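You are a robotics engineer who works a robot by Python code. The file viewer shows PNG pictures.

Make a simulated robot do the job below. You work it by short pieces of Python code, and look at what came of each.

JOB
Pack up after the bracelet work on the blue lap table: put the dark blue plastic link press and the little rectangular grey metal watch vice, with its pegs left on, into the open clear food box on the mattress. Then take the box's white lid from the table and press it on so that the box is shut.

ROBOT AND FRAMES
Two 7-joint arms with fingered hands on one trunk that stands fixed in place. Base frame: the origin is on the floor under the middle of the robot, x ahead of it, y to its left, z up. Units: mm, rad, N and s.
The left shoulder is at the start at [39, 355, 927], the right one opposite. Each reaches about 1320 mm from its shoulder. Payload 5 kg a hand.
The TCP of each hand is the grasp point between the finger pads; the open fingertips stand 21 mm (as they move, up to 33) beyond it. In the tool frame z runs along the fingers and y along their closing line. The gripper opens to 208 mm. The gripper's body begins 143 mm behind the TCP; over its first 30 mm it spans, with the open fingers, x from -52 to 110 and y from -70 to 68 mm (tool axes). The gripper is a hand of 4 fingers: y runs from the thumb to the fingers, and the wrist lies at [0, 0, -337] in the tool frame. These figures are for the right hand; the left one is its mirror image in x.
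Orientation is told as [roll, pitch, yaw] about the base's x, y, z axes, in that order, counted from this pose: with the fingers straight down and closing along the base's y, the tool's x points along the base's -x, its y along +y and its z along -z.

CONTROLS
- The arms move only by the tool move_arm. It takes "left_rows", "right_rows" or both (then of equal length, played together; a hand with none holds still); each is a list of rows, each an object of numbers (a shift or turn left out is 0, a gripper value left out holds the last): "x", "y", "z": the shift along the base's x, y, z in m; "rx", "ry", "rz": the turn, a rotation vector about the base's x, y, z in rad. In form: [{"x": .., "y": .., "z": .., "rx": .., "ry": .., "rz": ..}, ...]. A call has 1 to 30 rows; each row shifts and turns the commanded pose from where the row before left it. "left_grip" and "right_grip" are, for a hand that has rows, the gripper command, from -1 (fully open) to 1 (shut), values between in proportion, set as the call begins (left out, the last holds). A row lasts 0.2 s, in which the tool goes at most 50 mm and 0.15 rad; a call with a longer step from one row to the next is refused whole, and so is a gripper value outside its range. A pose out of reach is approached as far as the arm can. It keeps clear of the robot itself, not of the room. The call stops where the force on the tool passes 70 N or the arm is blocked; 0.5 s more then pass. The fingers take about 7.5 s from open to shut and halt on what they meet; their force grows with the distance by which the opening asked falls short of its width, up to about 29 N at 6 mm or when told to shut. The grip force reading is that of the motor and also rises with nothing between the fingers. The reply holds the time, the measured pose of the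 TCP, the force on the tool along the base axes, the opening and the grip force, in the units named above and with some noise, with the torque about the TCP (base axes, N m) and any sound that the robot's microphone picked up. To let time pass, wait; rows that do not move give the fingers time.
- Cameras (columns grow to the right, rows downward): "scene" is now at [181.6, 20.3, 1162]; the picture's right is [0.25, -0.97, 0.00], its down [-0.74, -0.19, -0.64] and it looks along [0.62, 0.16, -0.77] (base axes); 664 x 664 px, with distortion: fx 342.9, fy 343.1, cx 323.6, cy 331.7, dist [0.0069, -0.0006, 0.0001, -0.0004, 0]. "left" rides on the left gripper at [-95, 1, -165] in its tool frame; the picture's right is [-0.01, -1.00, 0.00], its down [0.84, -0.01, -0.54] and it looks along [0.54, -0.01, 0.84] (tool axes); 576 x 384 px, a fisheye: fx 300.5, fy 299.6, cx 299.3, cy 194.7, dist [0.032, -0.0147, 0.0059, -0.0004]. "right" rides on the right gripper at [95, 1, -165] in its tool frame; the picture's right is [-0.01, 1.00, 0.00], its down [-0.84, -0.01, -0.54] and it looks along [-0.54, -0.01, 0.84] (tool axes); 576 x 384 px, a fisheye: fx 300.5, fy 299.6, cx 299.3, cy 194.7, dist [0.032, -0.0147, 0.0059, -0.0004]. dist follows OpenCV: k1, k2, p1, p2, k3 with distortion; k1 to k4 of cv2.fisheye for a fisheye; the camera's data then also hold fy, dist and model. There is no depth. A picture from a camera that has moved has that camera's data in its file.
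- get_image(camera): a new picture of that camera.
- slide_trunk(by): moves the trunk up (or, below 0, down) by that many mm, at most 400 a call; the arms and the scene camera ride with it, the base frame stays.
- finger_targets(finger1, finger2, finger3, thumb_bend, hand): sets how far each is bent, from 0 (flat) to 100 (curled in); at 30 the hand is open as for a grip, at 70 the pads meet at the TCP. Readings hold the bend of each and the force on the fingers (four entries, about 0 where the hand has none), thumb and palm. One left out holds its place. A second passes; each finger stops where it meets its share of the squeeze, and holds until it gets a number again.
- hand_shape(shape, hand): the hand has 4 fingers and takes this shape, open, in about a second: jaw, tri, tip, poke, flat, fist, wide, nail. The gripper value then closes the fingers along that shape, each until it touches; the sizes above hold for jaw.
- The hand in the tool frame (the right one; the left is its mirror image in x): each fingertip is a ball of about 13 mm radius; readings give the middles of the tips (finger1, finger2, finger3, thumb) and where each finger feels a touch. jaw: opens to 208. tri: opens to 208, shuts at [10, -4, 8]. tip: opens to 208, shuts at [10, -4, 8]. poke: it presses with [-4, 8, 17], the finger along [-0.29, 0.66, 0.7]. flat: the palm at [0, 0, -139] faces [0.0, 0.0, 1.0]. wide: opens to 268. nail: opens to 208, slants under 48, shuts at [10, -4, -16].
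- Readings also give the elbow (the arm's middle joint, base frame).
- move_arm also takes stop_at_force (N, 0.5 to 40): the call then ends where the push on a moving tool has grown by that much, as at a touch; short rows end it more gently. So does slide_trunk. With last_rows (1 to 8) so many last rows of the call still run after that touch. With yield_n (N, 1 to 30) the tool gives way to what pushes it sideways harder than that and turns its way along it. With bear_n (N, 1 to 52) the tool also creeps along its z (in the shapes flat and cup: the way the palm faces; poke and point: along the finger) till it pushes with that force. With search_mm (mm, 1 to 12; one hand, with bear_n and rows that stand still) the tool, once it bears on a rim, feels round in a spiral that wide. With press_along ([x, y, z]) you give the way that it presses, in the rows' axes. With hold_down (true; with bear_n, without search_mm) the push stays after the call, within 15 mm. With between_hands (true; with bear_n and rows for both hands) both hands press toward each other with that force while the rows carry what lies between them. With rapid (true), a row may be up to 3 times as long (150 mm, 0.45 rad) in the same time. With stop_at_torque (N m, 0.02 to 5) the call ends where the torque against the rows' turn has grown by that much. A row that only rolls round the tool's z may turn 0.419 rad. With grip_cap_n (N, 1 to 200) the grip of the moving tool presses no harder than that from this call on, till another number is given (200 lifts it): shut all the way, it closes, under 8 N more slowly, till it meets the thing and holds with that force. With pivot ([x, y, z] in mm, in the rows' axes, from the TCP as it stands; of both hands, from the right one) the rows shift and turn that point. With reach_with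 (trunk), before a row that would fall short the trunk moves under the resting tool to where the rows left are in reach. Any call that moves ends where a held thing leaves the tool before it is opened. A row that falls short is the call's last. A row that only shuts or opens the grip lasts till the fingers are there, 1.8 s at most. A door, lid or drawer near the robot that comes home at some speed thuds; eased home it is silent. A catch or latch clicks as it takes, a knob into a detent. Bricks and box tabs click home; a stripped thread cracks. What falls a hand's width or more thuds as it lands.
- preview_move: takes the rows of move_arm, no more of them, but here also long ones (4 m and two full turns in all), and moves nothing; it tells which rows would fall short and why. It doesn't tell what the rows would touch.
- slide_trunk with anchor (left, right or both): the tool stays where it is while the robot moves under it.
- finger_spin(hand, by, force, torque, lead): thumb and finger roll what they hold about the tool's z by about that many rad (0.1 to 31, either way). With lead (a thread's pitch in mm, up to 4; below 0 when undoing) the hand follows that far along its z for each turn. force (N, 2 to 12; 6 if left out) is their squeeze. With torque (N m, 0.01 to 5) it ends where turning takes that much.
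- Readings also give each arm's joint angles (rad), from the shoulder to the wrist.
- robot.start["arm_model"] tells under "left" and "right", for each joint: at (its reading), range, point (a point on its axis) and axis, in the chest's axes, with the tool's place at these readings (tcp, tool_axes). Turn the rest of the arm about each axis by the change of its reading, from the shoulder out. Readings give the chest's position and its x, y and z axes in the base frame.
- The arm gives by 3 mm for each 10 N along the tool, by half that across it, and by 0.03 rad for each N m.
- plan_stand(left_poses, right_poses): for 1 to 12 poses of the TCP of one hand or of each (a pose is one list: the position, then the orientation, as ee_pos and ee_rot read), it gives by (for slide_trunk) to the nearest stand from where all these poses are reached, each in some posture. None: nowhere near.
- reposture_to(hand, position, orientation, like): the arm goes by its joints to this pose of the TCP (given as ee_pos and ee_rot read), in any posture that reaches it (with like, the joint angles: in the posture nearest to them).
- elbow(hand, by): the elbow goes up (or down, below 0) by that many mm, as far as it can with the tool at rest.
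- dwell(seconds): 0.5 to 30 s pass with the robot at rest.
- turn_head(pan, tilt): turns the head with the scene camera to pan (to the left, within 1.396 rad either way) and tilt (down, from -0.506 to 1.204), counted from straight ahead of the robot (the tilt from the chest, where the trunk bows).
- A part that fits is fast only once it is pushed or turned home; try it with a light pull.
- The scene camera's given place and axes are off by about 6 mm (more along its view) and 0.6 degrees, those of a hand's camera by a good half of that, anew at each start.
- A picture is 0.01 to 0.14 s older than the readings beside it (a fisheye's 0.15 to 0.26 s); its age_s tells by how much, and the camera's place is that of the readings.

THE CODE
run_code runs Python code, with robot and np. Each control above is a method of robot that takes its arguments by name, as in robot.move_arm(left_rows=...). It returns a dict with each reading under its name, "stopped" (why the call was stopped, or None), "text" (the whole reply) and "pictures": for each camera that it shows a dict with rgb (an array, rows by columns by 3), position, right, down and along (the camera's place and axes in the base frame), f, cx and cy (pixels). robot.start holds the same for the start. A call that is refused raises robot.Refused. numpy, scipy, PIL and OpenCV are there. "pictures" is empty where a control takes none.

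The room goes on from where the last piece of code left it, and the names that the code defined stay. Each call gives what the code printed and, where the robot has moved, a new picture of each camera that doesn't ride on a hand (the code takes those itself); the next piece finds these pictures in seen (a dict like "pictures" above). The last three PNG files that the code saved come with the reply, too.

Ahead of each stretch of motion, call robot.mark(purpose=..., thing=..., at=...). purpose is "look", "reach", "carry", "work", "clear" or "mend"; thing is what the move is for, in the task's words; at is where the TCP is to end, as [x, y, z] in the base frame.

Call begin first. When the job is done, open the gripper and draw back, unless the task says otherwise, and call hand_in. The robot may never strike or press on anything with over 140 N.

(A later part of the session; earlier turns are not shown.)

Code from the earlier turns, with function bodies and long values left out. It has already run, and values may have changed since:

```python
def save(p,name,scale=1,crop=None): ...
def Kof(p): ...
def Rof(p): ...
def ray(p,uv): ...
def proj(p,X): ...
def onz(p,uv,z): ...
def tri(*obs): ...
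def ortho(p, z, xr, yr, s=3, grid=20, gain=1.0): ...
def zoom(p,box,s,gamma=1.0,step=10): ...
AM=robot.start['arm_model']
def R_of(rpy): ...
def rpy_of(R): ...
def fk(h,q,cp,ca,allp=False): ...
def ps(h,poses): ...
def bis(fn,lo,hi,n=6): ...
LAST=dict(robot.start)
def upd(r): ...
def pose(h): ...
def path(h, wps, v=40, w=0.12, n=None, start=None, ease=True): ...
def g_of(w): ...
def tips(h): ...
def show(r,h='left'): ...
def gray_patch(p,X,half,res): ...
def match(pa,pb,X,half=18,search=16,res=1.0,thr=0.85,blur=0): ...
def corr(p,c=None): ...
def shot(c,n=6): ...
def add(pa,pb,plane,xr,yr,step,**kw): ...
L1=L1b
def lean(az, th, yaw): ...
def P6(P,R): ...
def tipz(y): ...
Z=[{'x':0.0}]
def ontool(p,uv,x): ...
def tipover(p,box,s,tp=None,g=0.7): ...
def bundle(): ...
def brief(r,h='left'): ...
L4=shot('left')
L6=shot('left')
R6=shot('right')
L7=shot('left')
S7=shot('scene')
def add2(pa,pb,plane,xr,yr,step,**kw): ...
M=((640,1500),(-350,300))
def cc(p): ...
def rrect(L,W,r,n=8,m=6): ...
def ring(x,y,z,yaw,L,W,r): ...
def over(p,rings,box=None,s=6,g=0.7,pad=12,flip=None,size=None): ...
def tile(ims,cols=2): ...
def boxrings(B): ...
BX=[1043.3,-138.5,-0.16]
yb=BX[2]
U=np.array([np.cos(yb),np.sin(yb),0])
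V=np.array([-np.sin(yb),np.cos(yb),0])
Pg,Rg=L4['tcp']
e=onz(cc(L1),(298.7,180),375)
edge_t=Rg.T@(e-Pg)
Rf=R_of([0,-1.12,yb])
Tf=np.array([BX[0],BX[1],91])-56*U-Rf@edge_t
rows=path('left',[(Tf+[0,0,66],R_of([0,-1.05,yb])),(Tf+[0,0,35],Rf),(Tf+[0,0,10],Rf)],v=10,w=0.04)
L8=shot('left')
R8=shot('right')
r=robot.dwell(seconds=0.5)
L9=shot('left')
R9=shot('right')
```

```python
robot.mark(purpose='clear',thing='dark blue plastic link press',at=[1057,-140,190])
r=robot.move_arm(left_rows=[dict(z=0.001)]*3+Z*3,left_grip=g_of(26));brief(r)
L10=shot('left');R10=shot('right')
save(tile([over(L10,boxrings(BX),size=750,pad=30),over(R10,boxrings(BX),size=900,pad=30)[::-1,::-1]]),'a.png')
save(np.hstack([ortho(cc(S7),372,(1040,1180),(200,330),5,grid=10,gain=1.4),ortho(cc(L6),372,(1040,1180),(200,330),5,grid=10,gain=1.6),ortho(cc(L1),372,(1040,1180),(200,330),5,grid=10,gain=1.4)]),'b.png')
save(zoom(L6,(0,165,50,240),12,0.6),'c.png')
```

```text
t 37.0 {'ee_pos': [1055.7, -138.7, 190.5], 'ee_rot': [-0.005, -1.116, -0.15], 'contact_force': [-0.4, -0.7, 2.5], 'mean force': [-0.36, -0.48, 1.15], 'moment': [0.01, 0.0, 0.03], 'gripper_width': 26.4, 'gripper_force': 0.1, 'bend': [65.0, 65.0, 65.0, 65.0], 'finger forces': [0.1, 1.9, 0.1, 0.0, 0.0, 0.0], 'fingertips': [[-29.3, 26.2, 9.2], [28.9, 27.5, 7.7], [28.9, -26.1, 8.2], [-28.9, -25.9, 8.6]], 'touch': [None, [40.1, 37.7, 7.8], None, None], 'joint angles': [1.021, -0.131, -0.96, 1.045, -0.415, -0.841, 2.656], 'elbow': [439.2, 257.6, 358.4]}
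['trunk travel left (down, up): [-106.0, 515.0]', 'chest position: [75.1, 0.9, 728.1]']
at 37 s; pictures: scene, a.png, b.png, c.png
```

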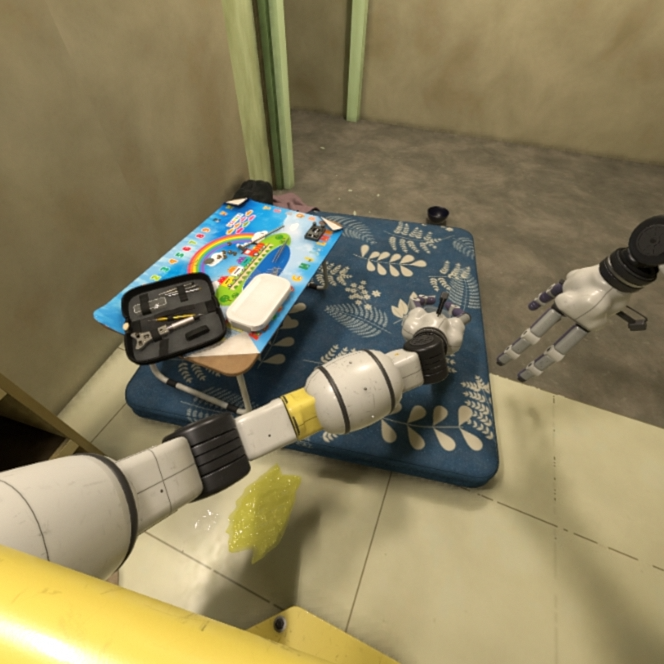

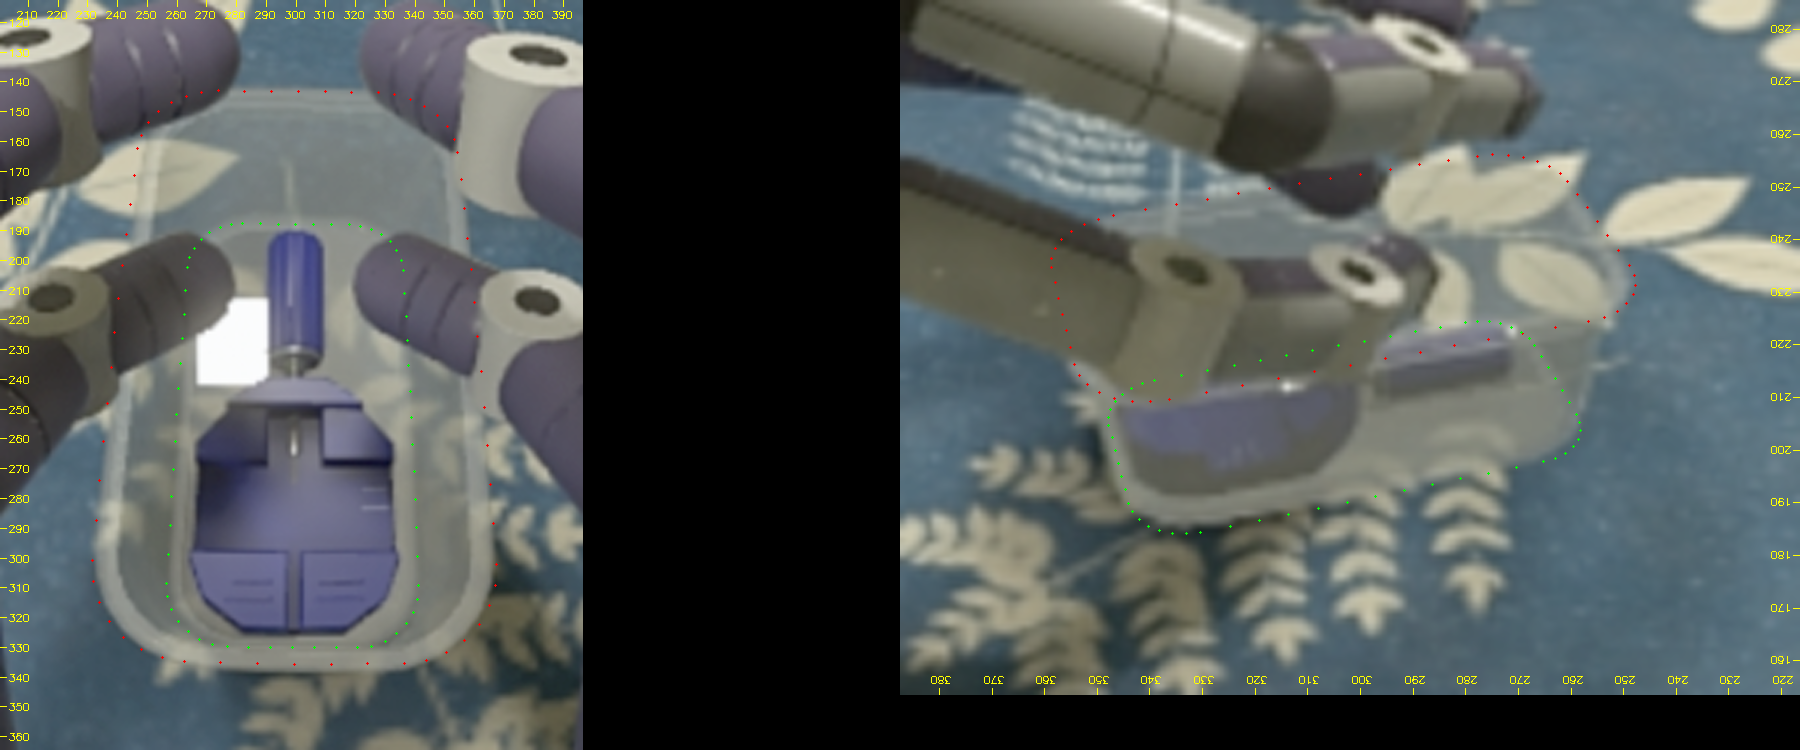

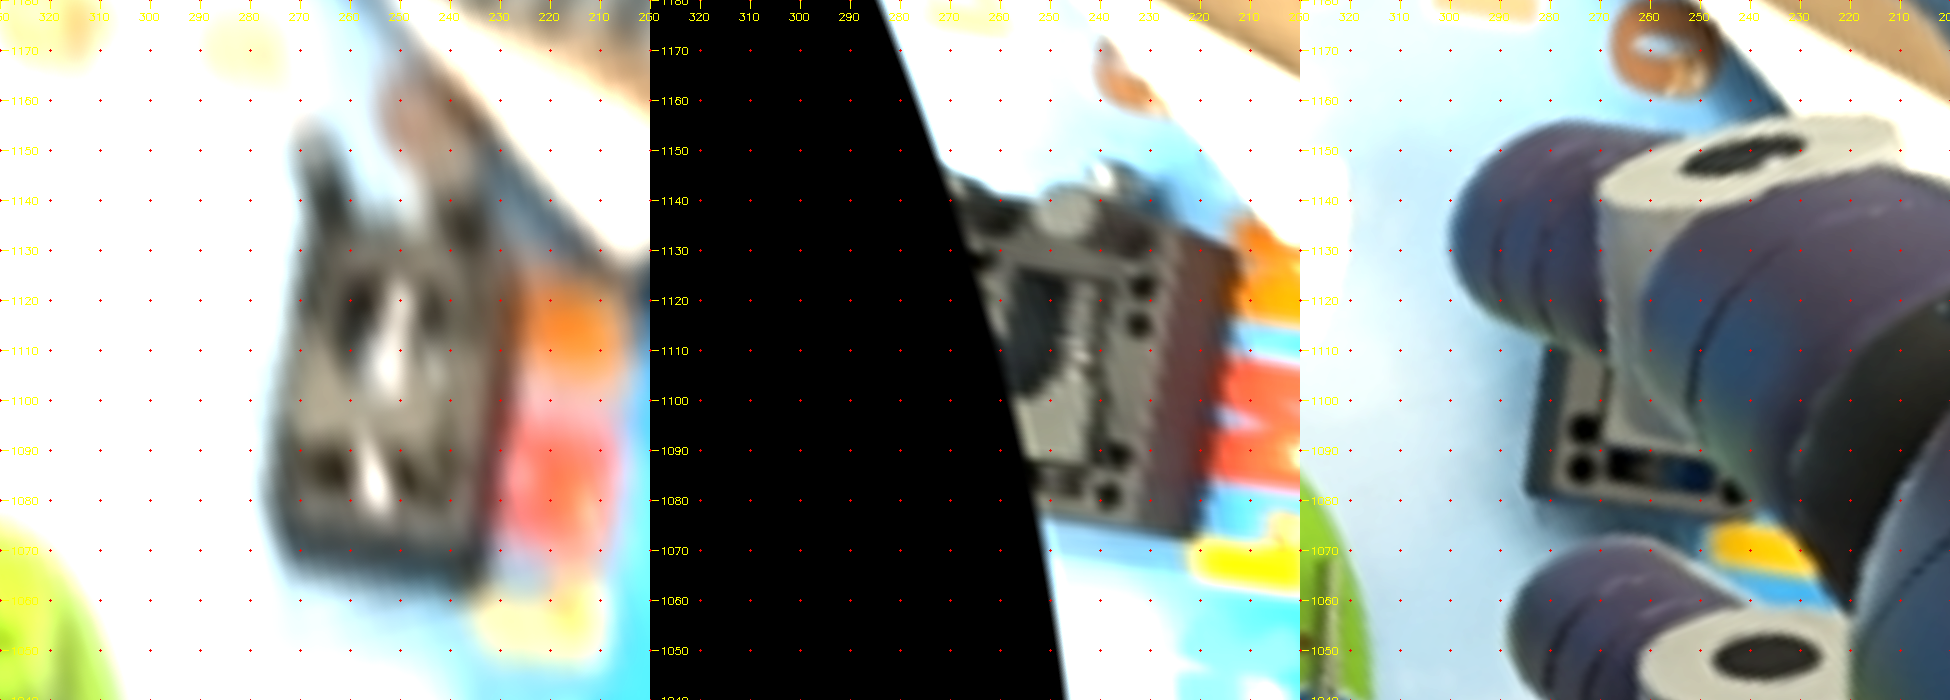

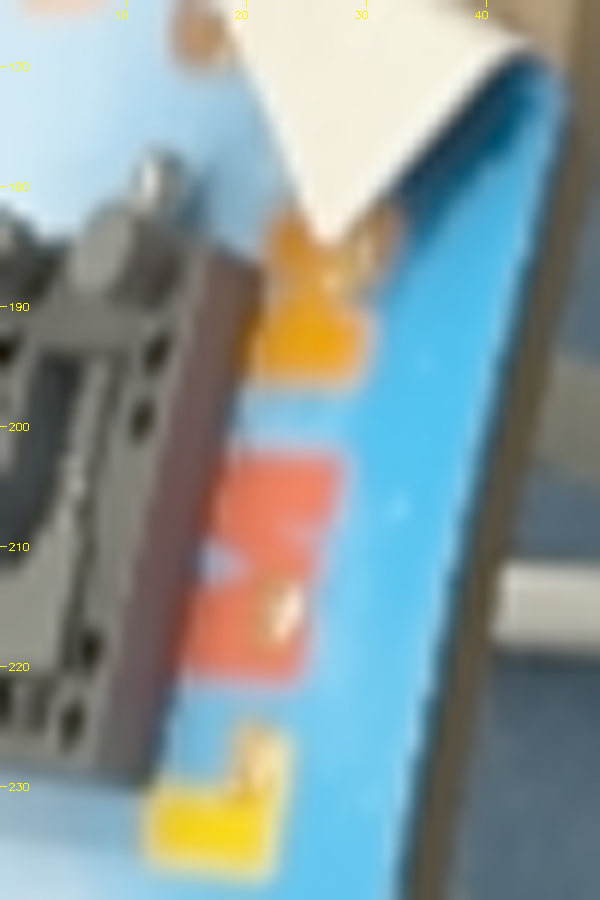

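```python
def shoulder(h='left'):
    return np.array(LAST['chest axes']).T@np.array(AM[h]['point'][1])+np.array(LAST['chest position'])
def elbow_at(S,Wp,psi):
    a,b=511.,472.
    d=np.linalg.norm(Wp-S);e=(Wp-S)/d;d=min(d,982)
    al=(a*a-b*b+d*d)/(2*d);rr=np.sqrt(max(a*a-al*al,0))
    dn=np.array([0,0,-1.]);dn-=e*(dn@e);dn/=np.linalg.norm(dn);out=np.cross(e,dn)
    return S+e*al+rr*(np.cos(psi)*dn+np.sin(psi)*out)
def swivel():
    P,R=pose('left');Wp=P-337*R[:,2];S=shoulder();E=np.array(LAST['left_elbow'])
    ps_=np.linspace(-3,3,601);er=[np.linalg.norm(elbow_at(S,Wp,p)-E) for p in ps_];return ps_[np.argmin(er)],min(er)
ct,st_=np.cos(-0.13),np.sin(-0.13)
def d_table(X):
    q=X-[665,255,0];a=q[...,0]*ct+q[...,1]*st_;b=-q[...,0]*st_+q[...,1]*ct
    def bx(a0,a1,b0,b1,z1): return np.sqrt(np.maximum(0,np.maximum(a0-a,a-a1))**2+np.maximum(0,np.maximum(b0-b,b-b1))**2+np.maximum(0,X[...,2]-z1)**2)
    return np.minimum(bx(-45,560,-5,410,380),bx(-70,170,80,360,410))
def d_shelf(X): return np.hypot(np.maximum(0,X[...,0]-450),np.maximum(0,638+0.12*np.maximum(0,450-X[...,0])-X[...,1]))
def clear(poses,psis=(0.3,0.6,0.9),S=None):
    S=shoulder() if S is None else S
    for P,R in poses:
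        Wp=P-337*R[:,2];o=[]
        for psi in psis:
            E=elbow_at(S,Wp,psi);t=np.linspace(0,1,15)[:,None];X=np.vstack([S+(E-S)*t,E+(Wp-E)*t])
            o+=[d_table(X).min()-90,d_shelf(X).min()-90]
        H=np.array([[x,y,z] for x in(-45,45) for y,z in((-60,23),(60,23),(-100,-60),(100,-60),(-80,-180),(80,-180))])@R.T+P
        print(P.round(),round(np.linalg.norm(Wp-S)),np.round(o),'hand',d_table(H).min().round())
print(swivel(),shoulder())
print(onz(cc(S7),[(240,373),(255,362),(130,362),(222,340)],359))
yv=-0.12;Rv=R_of([0,-0.22,yv]);vc=np.array([1109,252,376.5]);Tv=vc-Rv@np.array([29,0,8.]);print(Tv)
rows=path('left',[((1060,-135,270),R_of([0,-0.95,-0.15])),((1085,-10,410),R_of([0,-0.5,-0.14])),((1120,160,440),R_of([0,-0.28,yv])),(Tv+[0,0,38],Rv)],v=42)
clear(path.poses);print(robot.preview_move(left_rows=rows)['text'])
```

```text
(np.float64(0.5500000000000003), np.float64(0.9845306118775727)) [ 94.188 356.2   722.132]
[[607.87671308 272.29152187 359.        ]
 [640.77186506 253.20875756 359.        ]
 [575.93626708 501.31593009 359.        ]
 [677.17079452 344.2438234  359.        ]]
[1135.36422101  248.8210197   390.63583866]
[1056. -139.  204.] 881 [ 76. 234.  33. 234.  -5. 234.] hand 233.0
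[1057. -138.  232.] 873 [ 70. 234.  23. 234.  -7. 234.] hand 232.0
[1060. -135.  274.] 866 [ 60. 234.  18. 234.   7. 234.] hand 229.0
[1064. -120.  313.] 866 [ 52. 234.  20. 234.  19. 234.] hand 214.0
[1069.  -96.  347.] 870 [ 49. 234.  31. 234.  33. 233.] hand 189.0
[1075.  -66.  376.] 878 [ 52. 234.  42. 234.  54. 227.] hand 160.0
[1081.  -33.  400.] 890 [ 63. 234.  57. 234.  78. 221.] hand 134.0
[1088.    5.  415.] 905 [ 80. 234.  75. 234. 101. 215.] hand 111.0
[1097.   45.  426.] 918 [ 92. 234.  92. 234. 121. 209.] hand 87.0
[1105.   85.  434.] 931 [104. 234. 110. 227. 139. 203.] hand 49.0
[1113.  126.  439.] 943 [119. 234. 129. 219. 155. 198.] hand 23.0
[1121.  167.  440.] 954 [137. 234. 148. 212. 171. 194.] hand 26.0
[1129.  208.  436.] 965 [156. 224. 166. 206. 185. 191.] hand 23.0
[1133.  235.  432.] 971 [170. 218. 179. 203. 194. 191.] hand 19.0
[1135.  249.  429.] 974 [177. 215. 185. 202. 199. 191.] hand 16.0
every row is in reach
left fingertips at the last pose, as now bent (base frame): [[1169.0, 270.0, 426.0], [1113.0, 278.0, 414.0], [1107.0, 225.0, 414.0], [1163.0, 218.0, 426.0]]
at 37 s; pictures: scene
```

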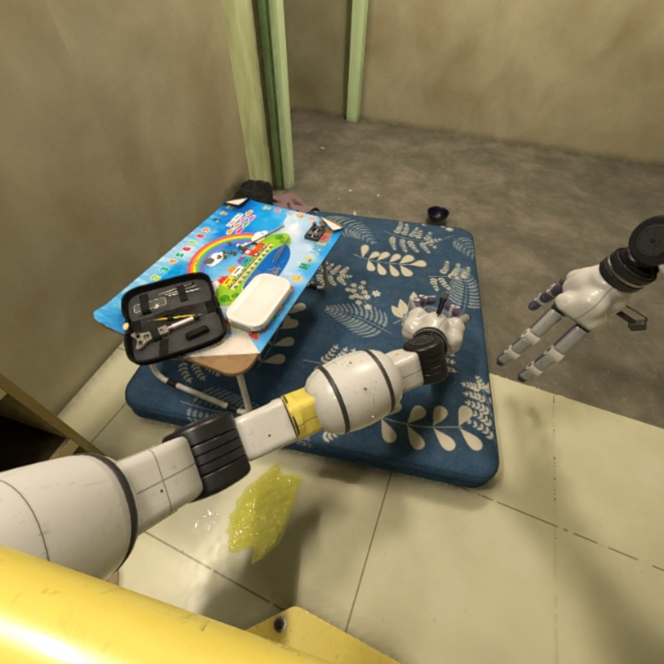

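```python
rows=path('left',[((1065,-135,265),R_of([0,-0.85,-0.15])),((1088,-10,410),R_of([0,-0.46,-0.14])),((1120,160,442),R_of([0,-0.28,yv])),(Tv+[0,0,38],Rv)],v=42)
print(robot.preview_move(left_rows=rows)['text'][:60])
robot.mark(purpose='reach',thing='grey metal watch vice',at=Tv.round().tolist())
r=robot.move_arm(left_rows=rows+Z*3,left_grip=g_of(62));brief(r);print(tips('left'))
L11=shot('left');R11=shot('right');S11=shot('scene')
save(L11,'l.png',2)
save(np.hstack([ortho(cc(L11),369.4,(1050,1170),(200,310),7,grid=10,gain=1.5),ortho(cc(L6),369.4,(1050,1170),(200,310),7,grid=10,gain=1.6)]),'b.png')
save(tile([over(R11,boxrings(BX),size=900,pad=20)[::-1,::-1],over(S11,boxrings(BX),size=700,pad=10)]),'a.png')
```

```text
every row is in reach
left fingertips at the last pose, as n
t 41.3 {'ee_pos': [1138.0, 249.2, 428.3], 'ee_rot': [-0.003, -0.224, -0.124], 'contact_force': [0.4, -0.2, 0.2], 'mean force': [0.28, 0.15, -0.17], 'moment': [0.02, 0.03, -0.01], 'gripper_width': 61.6, 'gripper_force': 0.1, 'bend': [58.0, 58.0, 58.0, 58.0], 'finger forces': [0.1, 0.1, 0.0, 0.0, 0.0, 0.0], 'fingertips': [[-28.9, 44.1, 9.3], [28.5, 43.7, 8.3], [28.4, -43.7, 7.6], [-29.1, -43.6, 9.2]], 'joint angles': [1.733, 0.0, -0.515, 0.421, 0.506, -1.574, 1.653], 'elbow': [603.7, 336.7, 682.2]}
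['trunk travel left (down, up): [-106.0, 515.0]', 'chest position: [75.2, 0.9, 728.3]']
[[1173.5  289.2  425.5]
 [1117.7  295.7  413.7]
 [1106.8  209.   414.7]
 [1162.8  202.1  425.9]]
at 41 s; pictures: scene, l.png, b.png, a.png
```

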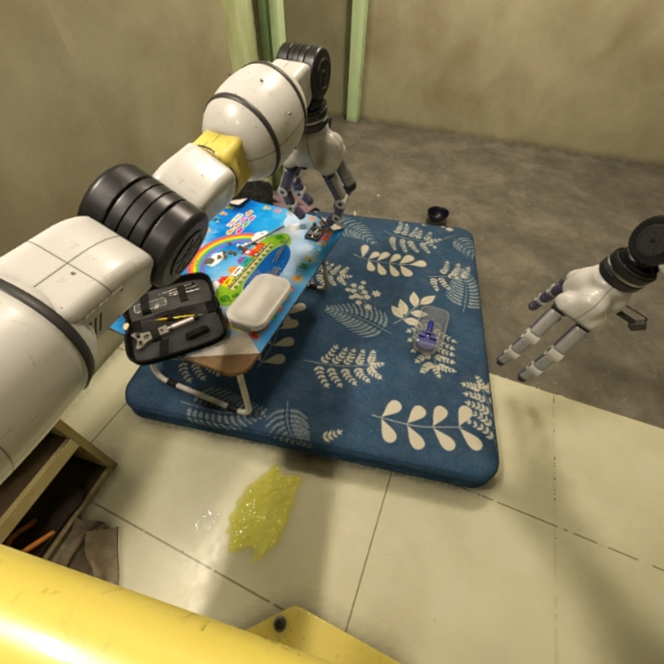

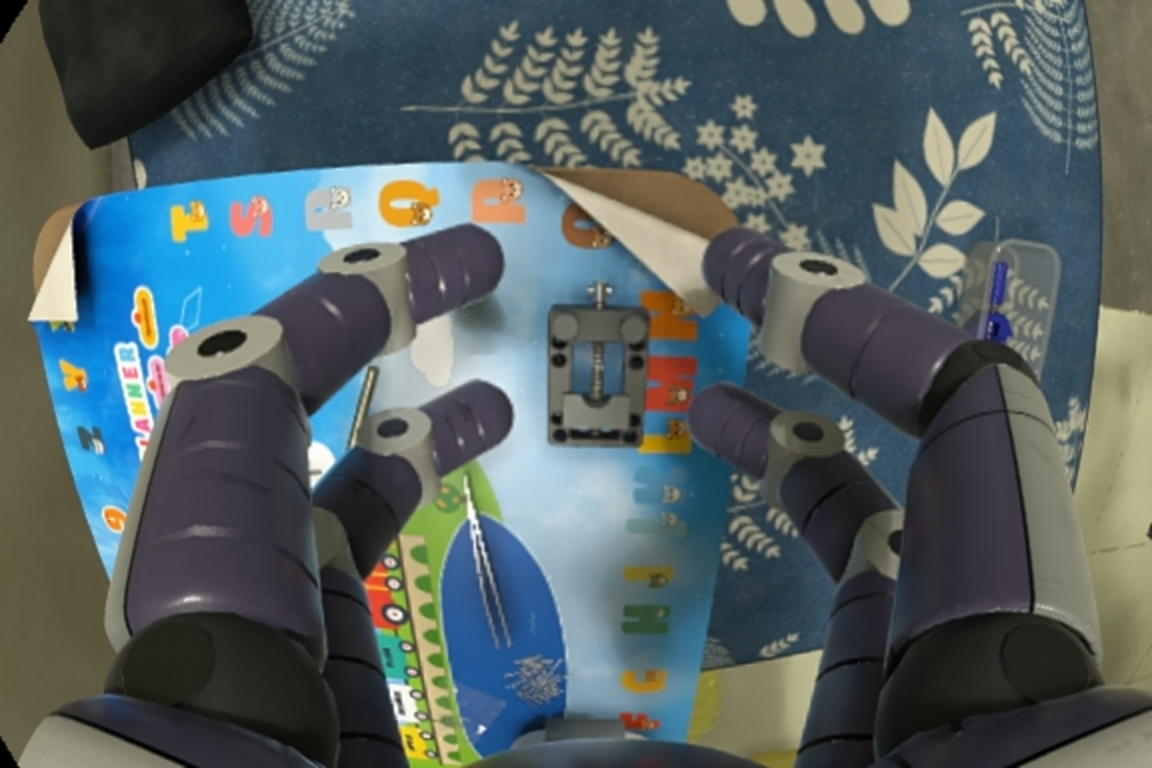

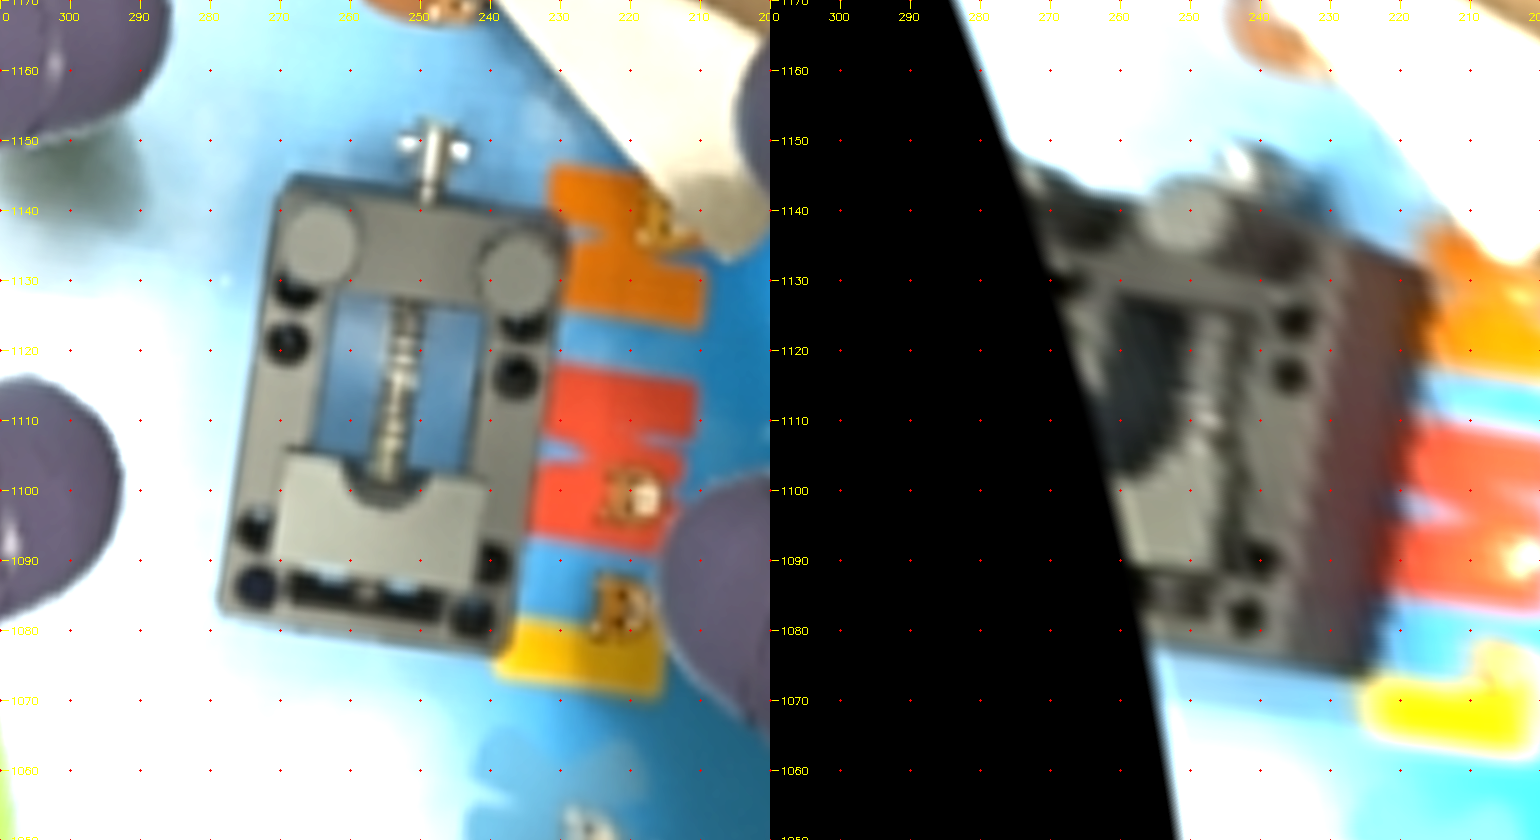

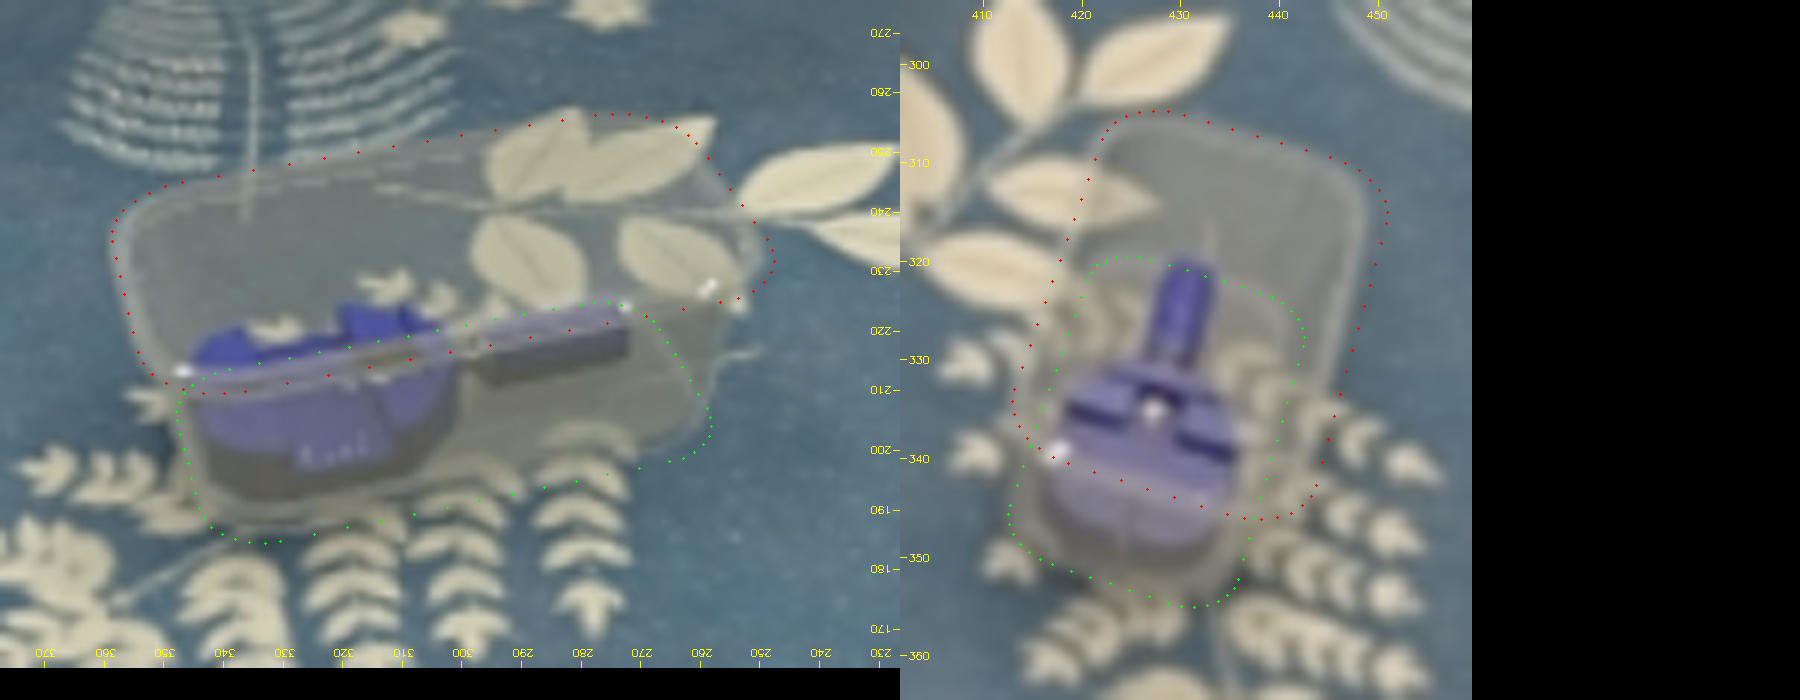

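```python
r=robot.finger_targets(finger1=30,thumb_bend=30,finger2=59.5,finger3=59.5,hand='left');brief(r);print(tips('left'))
L12=shot('left')
print(add2(L12,L1,0,(900,1220),(220,620),15),add2(L12,S7,0,(900,1220),(220,620),20,blur=1.5),add2(L12,L7,1,*M,30,res=1.6),add2(L12,R6,1,*M,30,res=1.6))
bundle()
save(np.hstack([ortho(cc(L12),369.4,(1050,1170),(200,310),7,grid=10,gain=1.5),ortho(cc(L6),369.4,(1050,1170),(200,310),7,grid=10,gain=1.6)]),'b.png')
```

```text
t 42.5 {'ee_pos': [1138.1, 249.2, 428.7], 'ee_rot': [-0.003, -0.224, -0.124], 'contact_force': [0.3, -0.1, -0.5], 'mean force': [0.09, 0.2, -0.1], 'moment': [-0.01, -0.02, 0.03], 'gripper_width': 163.7, 'gripper_force': 0.0, 'bend': [41.0, 59.0, 59.0, 48.0], 'finger forces': [0.0, 0.0, 0.0, 0.1, 0.0, 0.0], 'fingertips': [[-29.3, 88.3, 9.8], [28.9, 40.8, 8.7], [29.3, -42.1, 8.1], [-28.8, -89.9, 11.5]], 'joint angles': [1.733, 0.0, -0.515, 0.421, 0.506, -1.574, 1.653], 'elbow': [603.7, 336.7, 682.2]}
['trunk travel left (down, up): [-106.0, 515.0]', 'chest position: [75.1, 0.9, 728.4]']
[[1179.6  333.   425.4]
 [1117.1  292.9  413.7]
 [1106.3  210.7  414.4]
 [1157.3  156.2  424.1]]
49 25 54 80
scene [ 3.0726 -1.4493 -4.1163  0.0044  0.0057 -0.0031] [0.9692 0.7973 0.9204 0.0008 0.0009 0.0009]
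left [ 1.7145  0.9273 -2.7317 -0.0015 -0.0038  0.0051] [0.2394 0.2249 0.4065 0.0006 0.0006 0.0008]
right [ 0.5562  0.7887 -3.6502 -0.005  -0.0004  0.0058] [0.6249 0.5901 0.6355 0.0007 0.0008 0.0008]
planes [359.47358247  88.93239327] [0.47470599 0.60569997]
[0.38, 0.14, 0.19, 0.07, 0.06, 0.08, 0.17, 0.28, 0.07, 0.06, 0.06, 0.04, 0.07, 0.05, 0.06, 0.04, 0.06, 0.06, 0.04, 0.11, 0.1, 0.13, 0.05, 0.08]
at 42 s; pictures: scene, b.png
```

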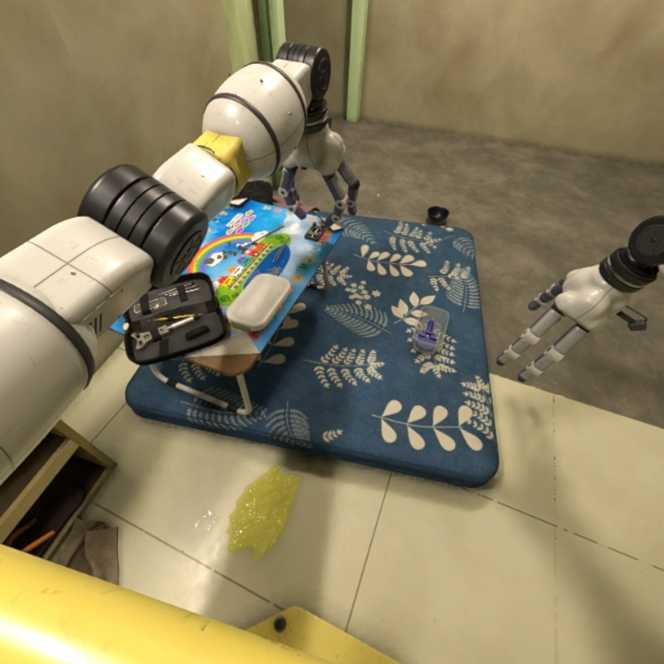

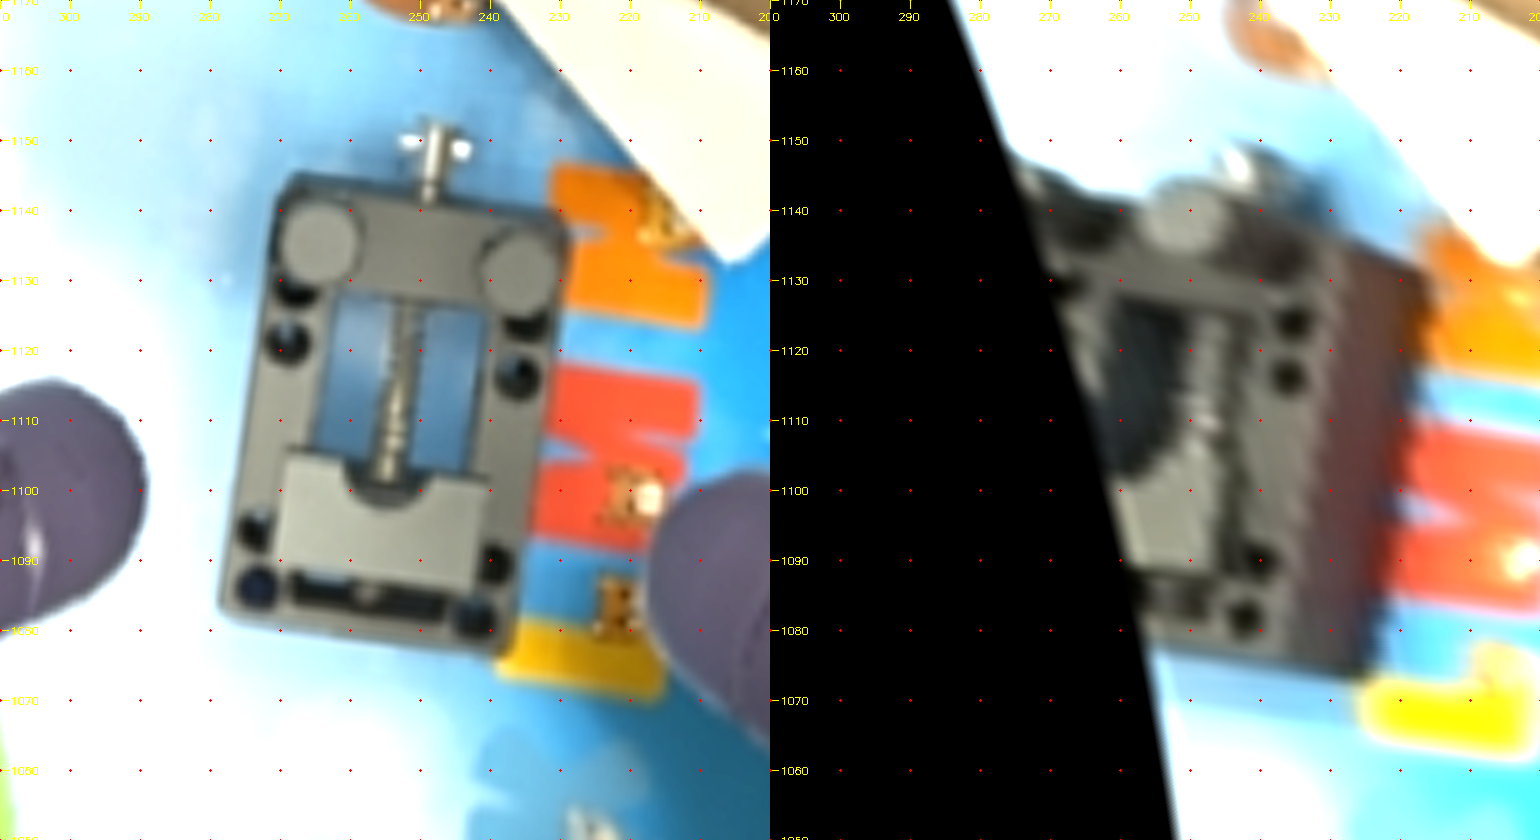

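```python
rows=[dict(x=-0.0002,y=0.0003,z=-z/1000,rz=-0.002) for z in (5,9,9,7,3)]+[dict(z=-0.001)]*9
r=robot.move_arm(left_rows=rows,stop_at_force=3.5);brief(r);print(tips('left'))
```

```text
t 46.0 {'ee_pos': [1133.9, 249.2, 390.1], 'ee_rot': [0.0, -0.224, -0.134], 'contact_force': [-0.3, -0.5, 1.2], 'moment': [0.05, -0.01, 0.01], 'gripper_width': 226.8, 'gripper_force': 0.2, 'bend': [30.0, 59.0, 59.0, 31.0], 'finger forces': [0.1, 0.4, 0.0, 0.1, 0.1, 0.0], 'fingertips': [[-29.2, 116.2, 7.9], [29.3, 42.1, 7.4], [28.5, -40.8, 8.0], [-28.8, -125.0, 6.3]], 'touch': [None, [37.3, 40.3, 24.3], None, None], 'joint angles': [1.676, 0.009, -0.511, 0.463, 0.496, -1.557, 1.653], 'elbow': [603.5, 341.7, 653.6]}
['trunk travel left (down, up): [-107.0, 514.0]', 'chest position: [75.1, 0.9, 728.3]', "stopped in row 13 (left hand): the force on the tool changed by as much as was asked; the commanded pose now lies on the row's line, as far along as the tool got"]
[[1179.4  360.3  388.9]
 [1112.8  294.5  376.4]
 [1102.7  212.2  376. ]
 [1146.4  121.4  390.4]]
at 46 s; pictures: scene
```

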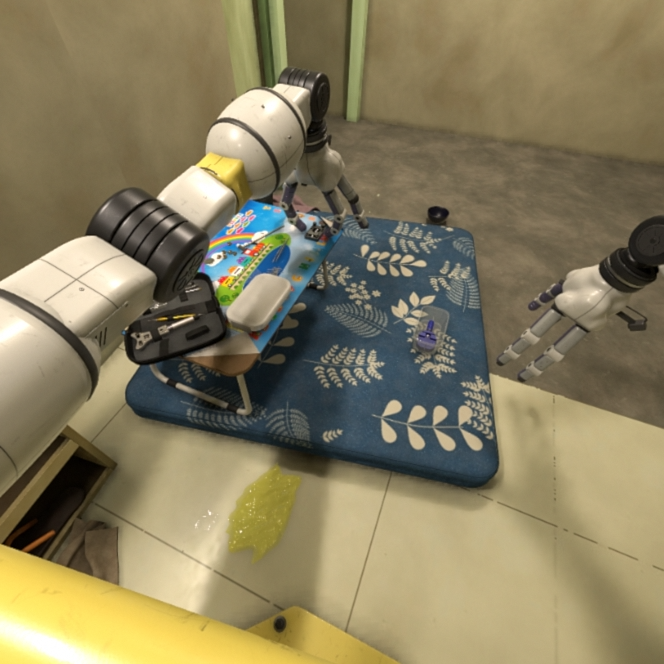

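```python
r=robot.finger_targets(finger2=72,finger3=72,hand='left');brief(r)
r=robot.dwell(seconds=0.7);brief(r);print(tips('left'))
L13=shot('left');save(tipover(L13,(200,120,410,280),5),'b.png')
```

```text
t 47.2 {'ee_pos': [1133.5, 250.1, 393.5], 'ee_rot': [-0.002, -0.22, -0.132], 'contact_force': [0.3, 1.1, 2.9], 'mean force': [0.07, 0.28, 2.39], 'moment': [0.06, 0.11, -0.01], 'gripper_width': 228.4, 'gripper_force': 7.6, 'bend': [30.0, 63.0, 63.0, 30.0], 'finger forces': [0.0, 8.4, 6.5, 0.0, 0.1, 0.0], 'fingertips': [[-29.2, 116.2, 7.9], [29.3, 30.3, 10.0], [29.5, -30.3, 10.3], [-29.4, -126.3, 5.9]], 'touch': [None, [32.0, 23.1, 17.8], [29.2, -21.4, 15.3], None], 'joint angles': [1.677, 0.01, -0.511, 0.463, 0.496, -1.559, 1.651], 'elbow': [599.5, 342.1, 654.5]}
['trunk travel left (down, up): [-107.0, 514.0]', 'chest position: [75.0, 0.9, 728.4]']
t 47.9 {'ee_pos': [1133.5, 250.1, 393.5], 'ee_rot': [-0.002, -0.22, -0.132], 'contact_force': [0.7, 1.2, 2.7], 'mean force': [0.46, 0.99, 3.37], 'moment': [0.1, 0.1, -0.01], 'gripper_width': 228.4, 'gripper_force': 7.4, 'bend': [30.0, 63.0, 63.0, 30.0], 'finger forces': [0.1, 8.3, 6.3, 0.1, 0.0, 0.0], 'fingertips': [[-29.2, 116.2, 7.9], [29.3, 30.3, 10.0], [29.5, -30.3, 10.3], [-29.4, -126.3, 5.9]], 'touch': [None, [31.7, 22.9, 15.7], [29.5, -20.7, 14.6], None], 'joint angles': [1.677, 0.01, -0.511, 0.463, 0.496, -1.559, 1.651], 'elbow': [599.5, 342.1, 654.5]}
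['trunk travel left (down, up): [-107.0, 514.0]', 'chest position: [75.0, 0.9, 728.4]']
[[1178.8  361.3  391.9]
 [1111.3  283.6  377.3]
 [1103.2  223.5  377.1]
 [1146.5  120.9  394.4]]
at 48 s; pictures: scene, b.png
```

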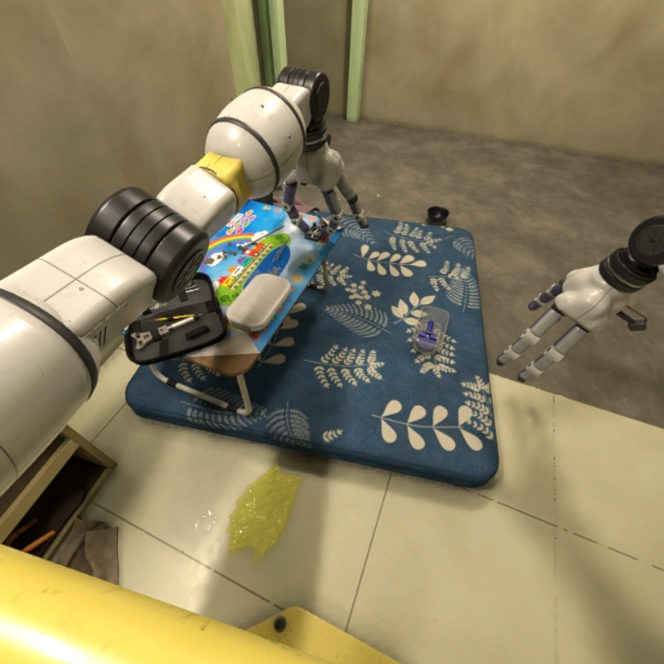

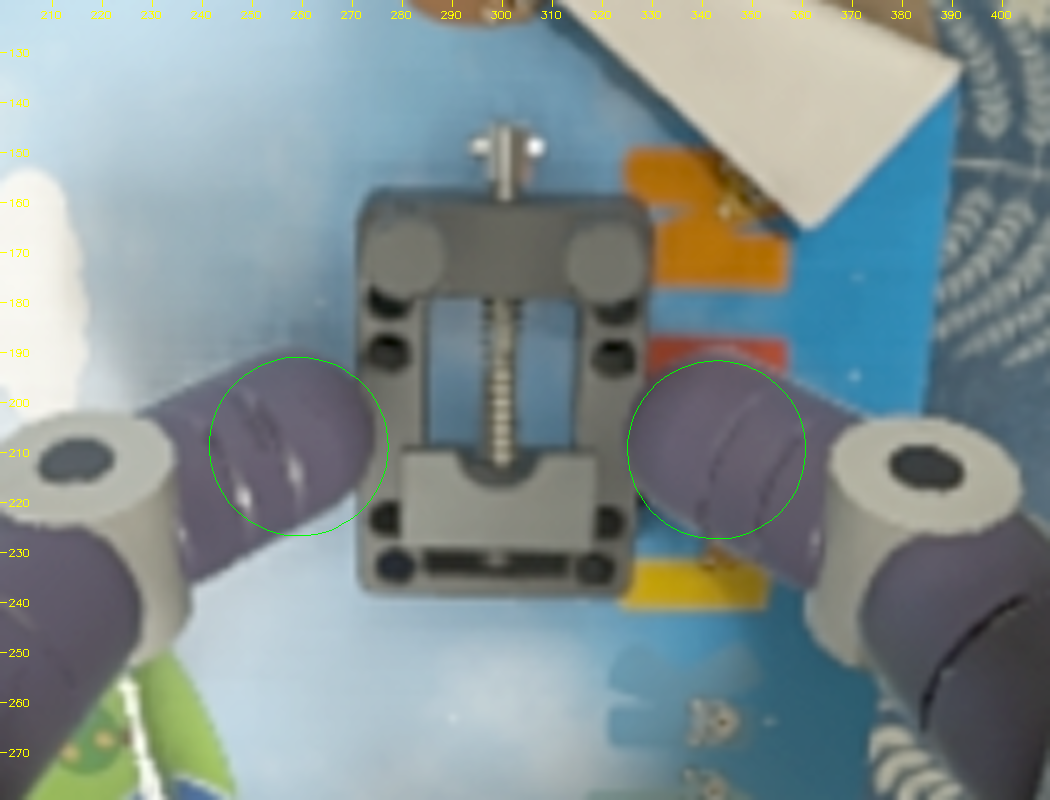

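```python
robot.mark(purpose='carry',thing='grey metal watch vice',at=[1040,-160,145])
r=robot.move_arm(left_rows=[dict(z=z/1000) for z in (2,3,4,4,2)]+Z*3);brief(r);print(tips('left'))
L14=shot('left')
r=robot.dwell(seconds=1.5);brief(r)
L15=shot('left')
save(np.hstack([tipover(L14,(230,120,370,260),6),tipover(L15,(230,120,370,260),6)]),'b.png')
```

```text
t 49.6 {'ee_pos': [1135.3, 249.9, 406.0], 'ee_rot': [-0.002, -0.221, -0.134], 'contact_force': [0.1, -0.6, 0.3], 'mean force': [-0.16, -0.24, -0.43], 'moment': [-0.01, -0.01, -0.02], 'gripper_width': 228.4, 'gripper_force': 4.6, 'bend': [30.0, 66.0, 65.0, 30.0], 'finger forces': [0.0, 4.8, 5.2, 0.0, 0.0, 0.0], 'fingertips': [[-29.2, 116.2, 7.9], [28.8, 23.6, 8.2], [29.4, -24.5, 9.1], [-29.4, -126.3, 5.9]], 'touch': [None, [29.5, 20.4, 23.3], [27.3, -22.8, 24.0], None], 'joint angles': [1.691, 0.01, -0.506, 0.464, 0.496, -1.573, 1.651], 'elbow': [601.0, 341.8, 659.8]}
['trunk travel left (down, up): [-107.0, 514.0]', 'chest position: [75.1, 0.9, 728.4]']
[[1180.8  361.   404.5]
 [1112.4  276.8  391.6]
 [1105.6  229.2  390.7]
 [1148.1  120.7  406.9]]
t 51.1 {'ee_pos': [1135.3, 249.9, 405.7], 'ee_rot': [-0.002, -0.221, -0.134], 'contact_force': [0.1, 0.0, 0.1], 'mean force': [-0.08, -0.07, -0.57], 'moment': [0.0, 0.02, 0.0], 'gripper_width': 228.4, 'gripper_force': 5.1, 'bend': [30.0, 66.0, 65.0, 30.0], 'finger forces': [0.1, 4.9, 5.1, 0.0, 0.0, 0.0], 'fingertips': [[-29.2, 116.2, 7.9], [28.8, 23.6, 8.2], [29.4, -24.5, 9.1], [-29.4, -126.3, 5.9]], 'touch': [None, [29.7, 20.0, 22.7], [26.5, -23.2, 23.7], None], 'joint angles': [1.691, 0.01, -0.506, 0.464, 0.496, -1.573, 1.651], 'elbow': [601.0, 341.8, 659.8]}
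['trunk travel left (down, up): [-107.0, 514.0]', 'chest position: [75.1, 0.9, 728.3]']
at 51 s; pictures: scene, b.png
```

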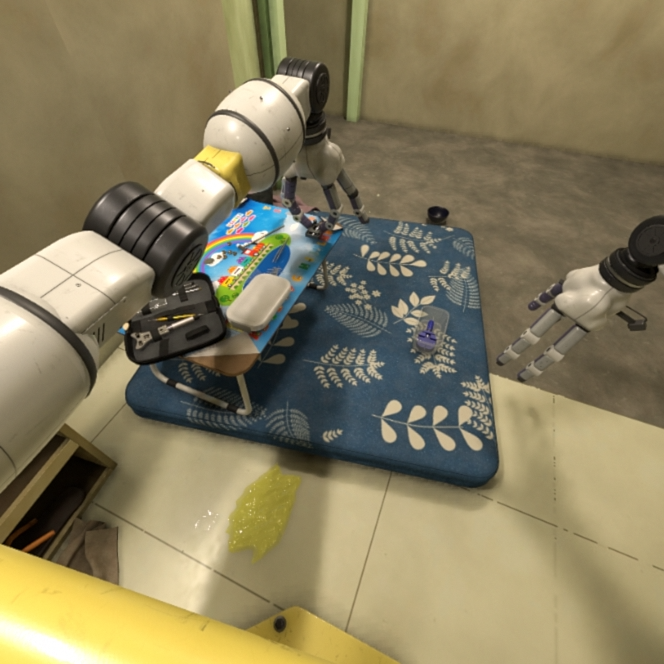

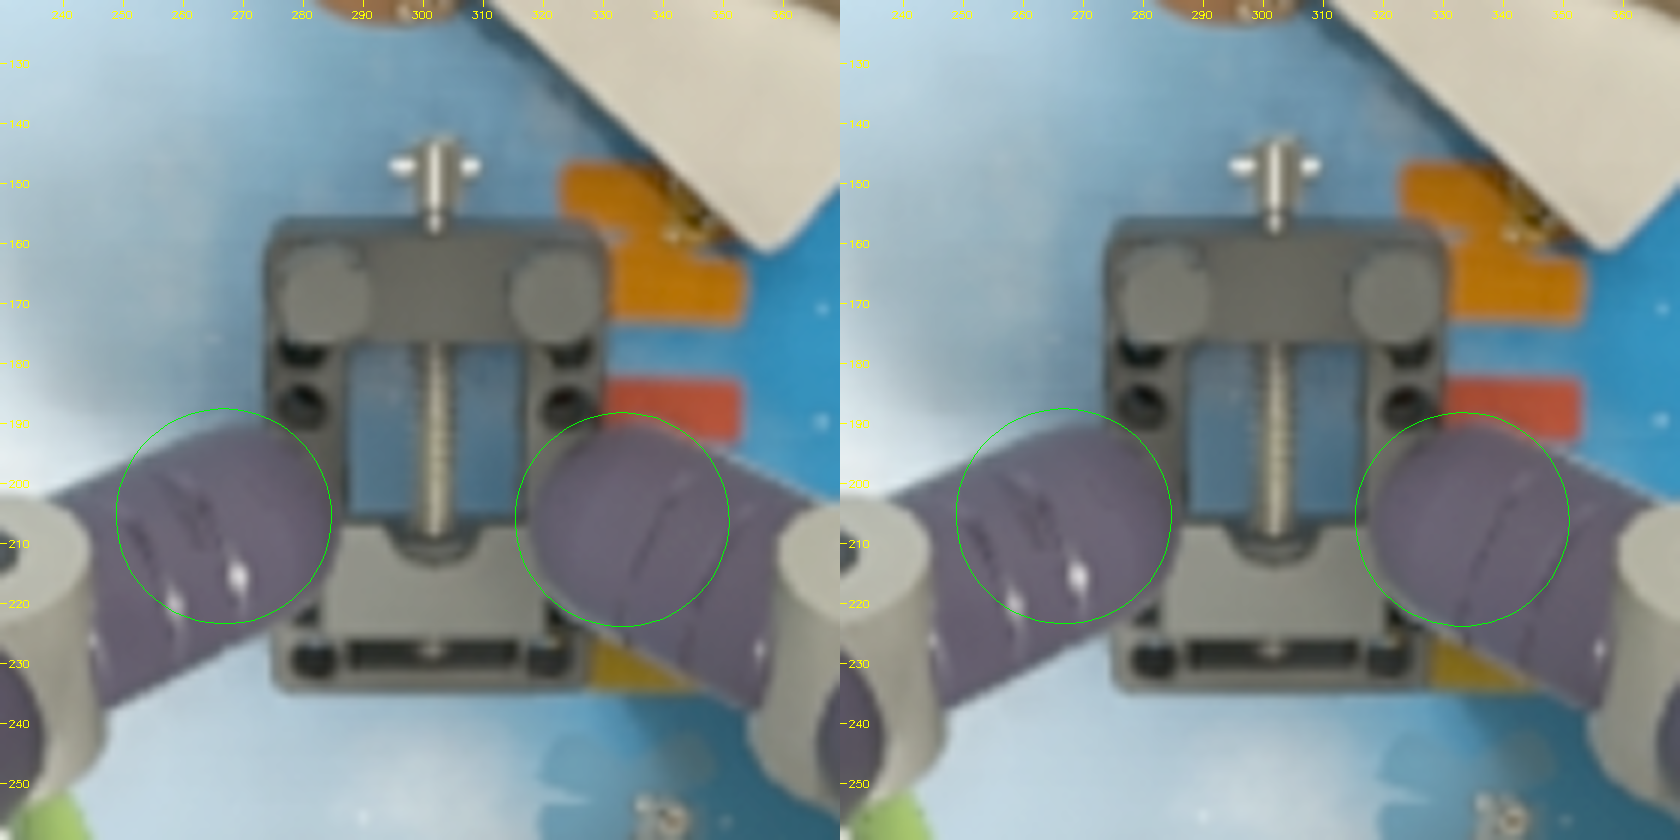

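```python
BX=[1042.5,-137.2,-0.16]
Rf=R_of([0,-0.44,yb]);pin_t=np.array([29.1,-1.2,8.6])
Tf=np.array([BX[0],BX[1],150])-27*U-Rf@pin_t;print(Tf)
rows=path('left',[((1126,205,425),R_of([0,-0.24,-0.135])),((1082,5,400),R_of([0,-0.33,-0.15])),((1045,-120,270),R_of([0,-0.42,yb])),(Tf+[0,0,45],Rf)],v=22)
clear(path.poses[::2]);print(len(rows))
print([d_table(P+R@np.array([-29,116,8.])).round() for P,R in path.poses])
print(robot.preview_move(left_rows=rows+[dict(z=-0.05)])['text'])
```

```text
[1038.4117431  -135.32471374  170.17570274]
[1134.  244.  409.] 971 [159. 214. 168. 200. 184. 188.] hand 0.0
[1127.  211.  424.] 964 [149. 222. 160. 204. 179. 189.] hand 11.0
[1118.  169.  424.] 957 [134. 234. 144. 213. 167. 196.] hand 10.0
[1109.  126.  421.] 951 [126. 234. 134. 224. 157. 205.] hand 8.0
[1100.   83.  415.] 947 [124. 234. 128. 234. 150. 217.] hand 48.0
[1091.   41.  408.] 944 [125. 234. 125. 234. 144. 231.] hand 88.0
[1081.   -0.  398.] 941 [124. 234. 124. 234. 140. 234.] hand 111.0
[1071.  -37.  378.] 939 [117. 234. 120. 234. 132. 234.] hand 136.0
[1062.  -68.  348.] 939 [110. 234. 112. 234. 124. 234.] hand 163.0
[1054.  -95.  315.] 941 [105. 234. 103. 234. 118. 234.] hand 190.0
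[1046. -117.  277.] 944 [103. 234.  96. 234. 108. 234.] hand 212.0
[1041. -131.  237.] 948 [101. 234.  90. 234.  97. 234.] hand 227.0
[1038. -135.  215.] 951 [100. 234.  88. 234.  93. 234.] hand 232.0
25
[np.float64(28.0), np.float64(35.0), np.float64(43.0), np.float64(44.0), np.float64(44.0), np.float64(43.0), np.float64(41.0), np.float64(39.0), np.float64(36.0), np.float64(36.0), np.float64(47.0), np.float64(63.0), np.float64(81.0), np.float64(99.0), np.float64(117.0), np.float64(134.0), np.float64(149.0), np.float64(163.0), np.float64(177.0), np.float64(189.0), np.float64(199.0), np.float64(208.0), np.float64(214.0), np.float64(217.0), np.float64(219.0)]
every row is in reach
left fingertips at the last pose, as now bent (base frame): [[1086.0, -25.0, 170.0], [1019.0, -109.0, 146.0], [1012.0, -157.0, 145.0], [1046.0, -265.0, 173.0]]
at 51 s; pictures: scene
```

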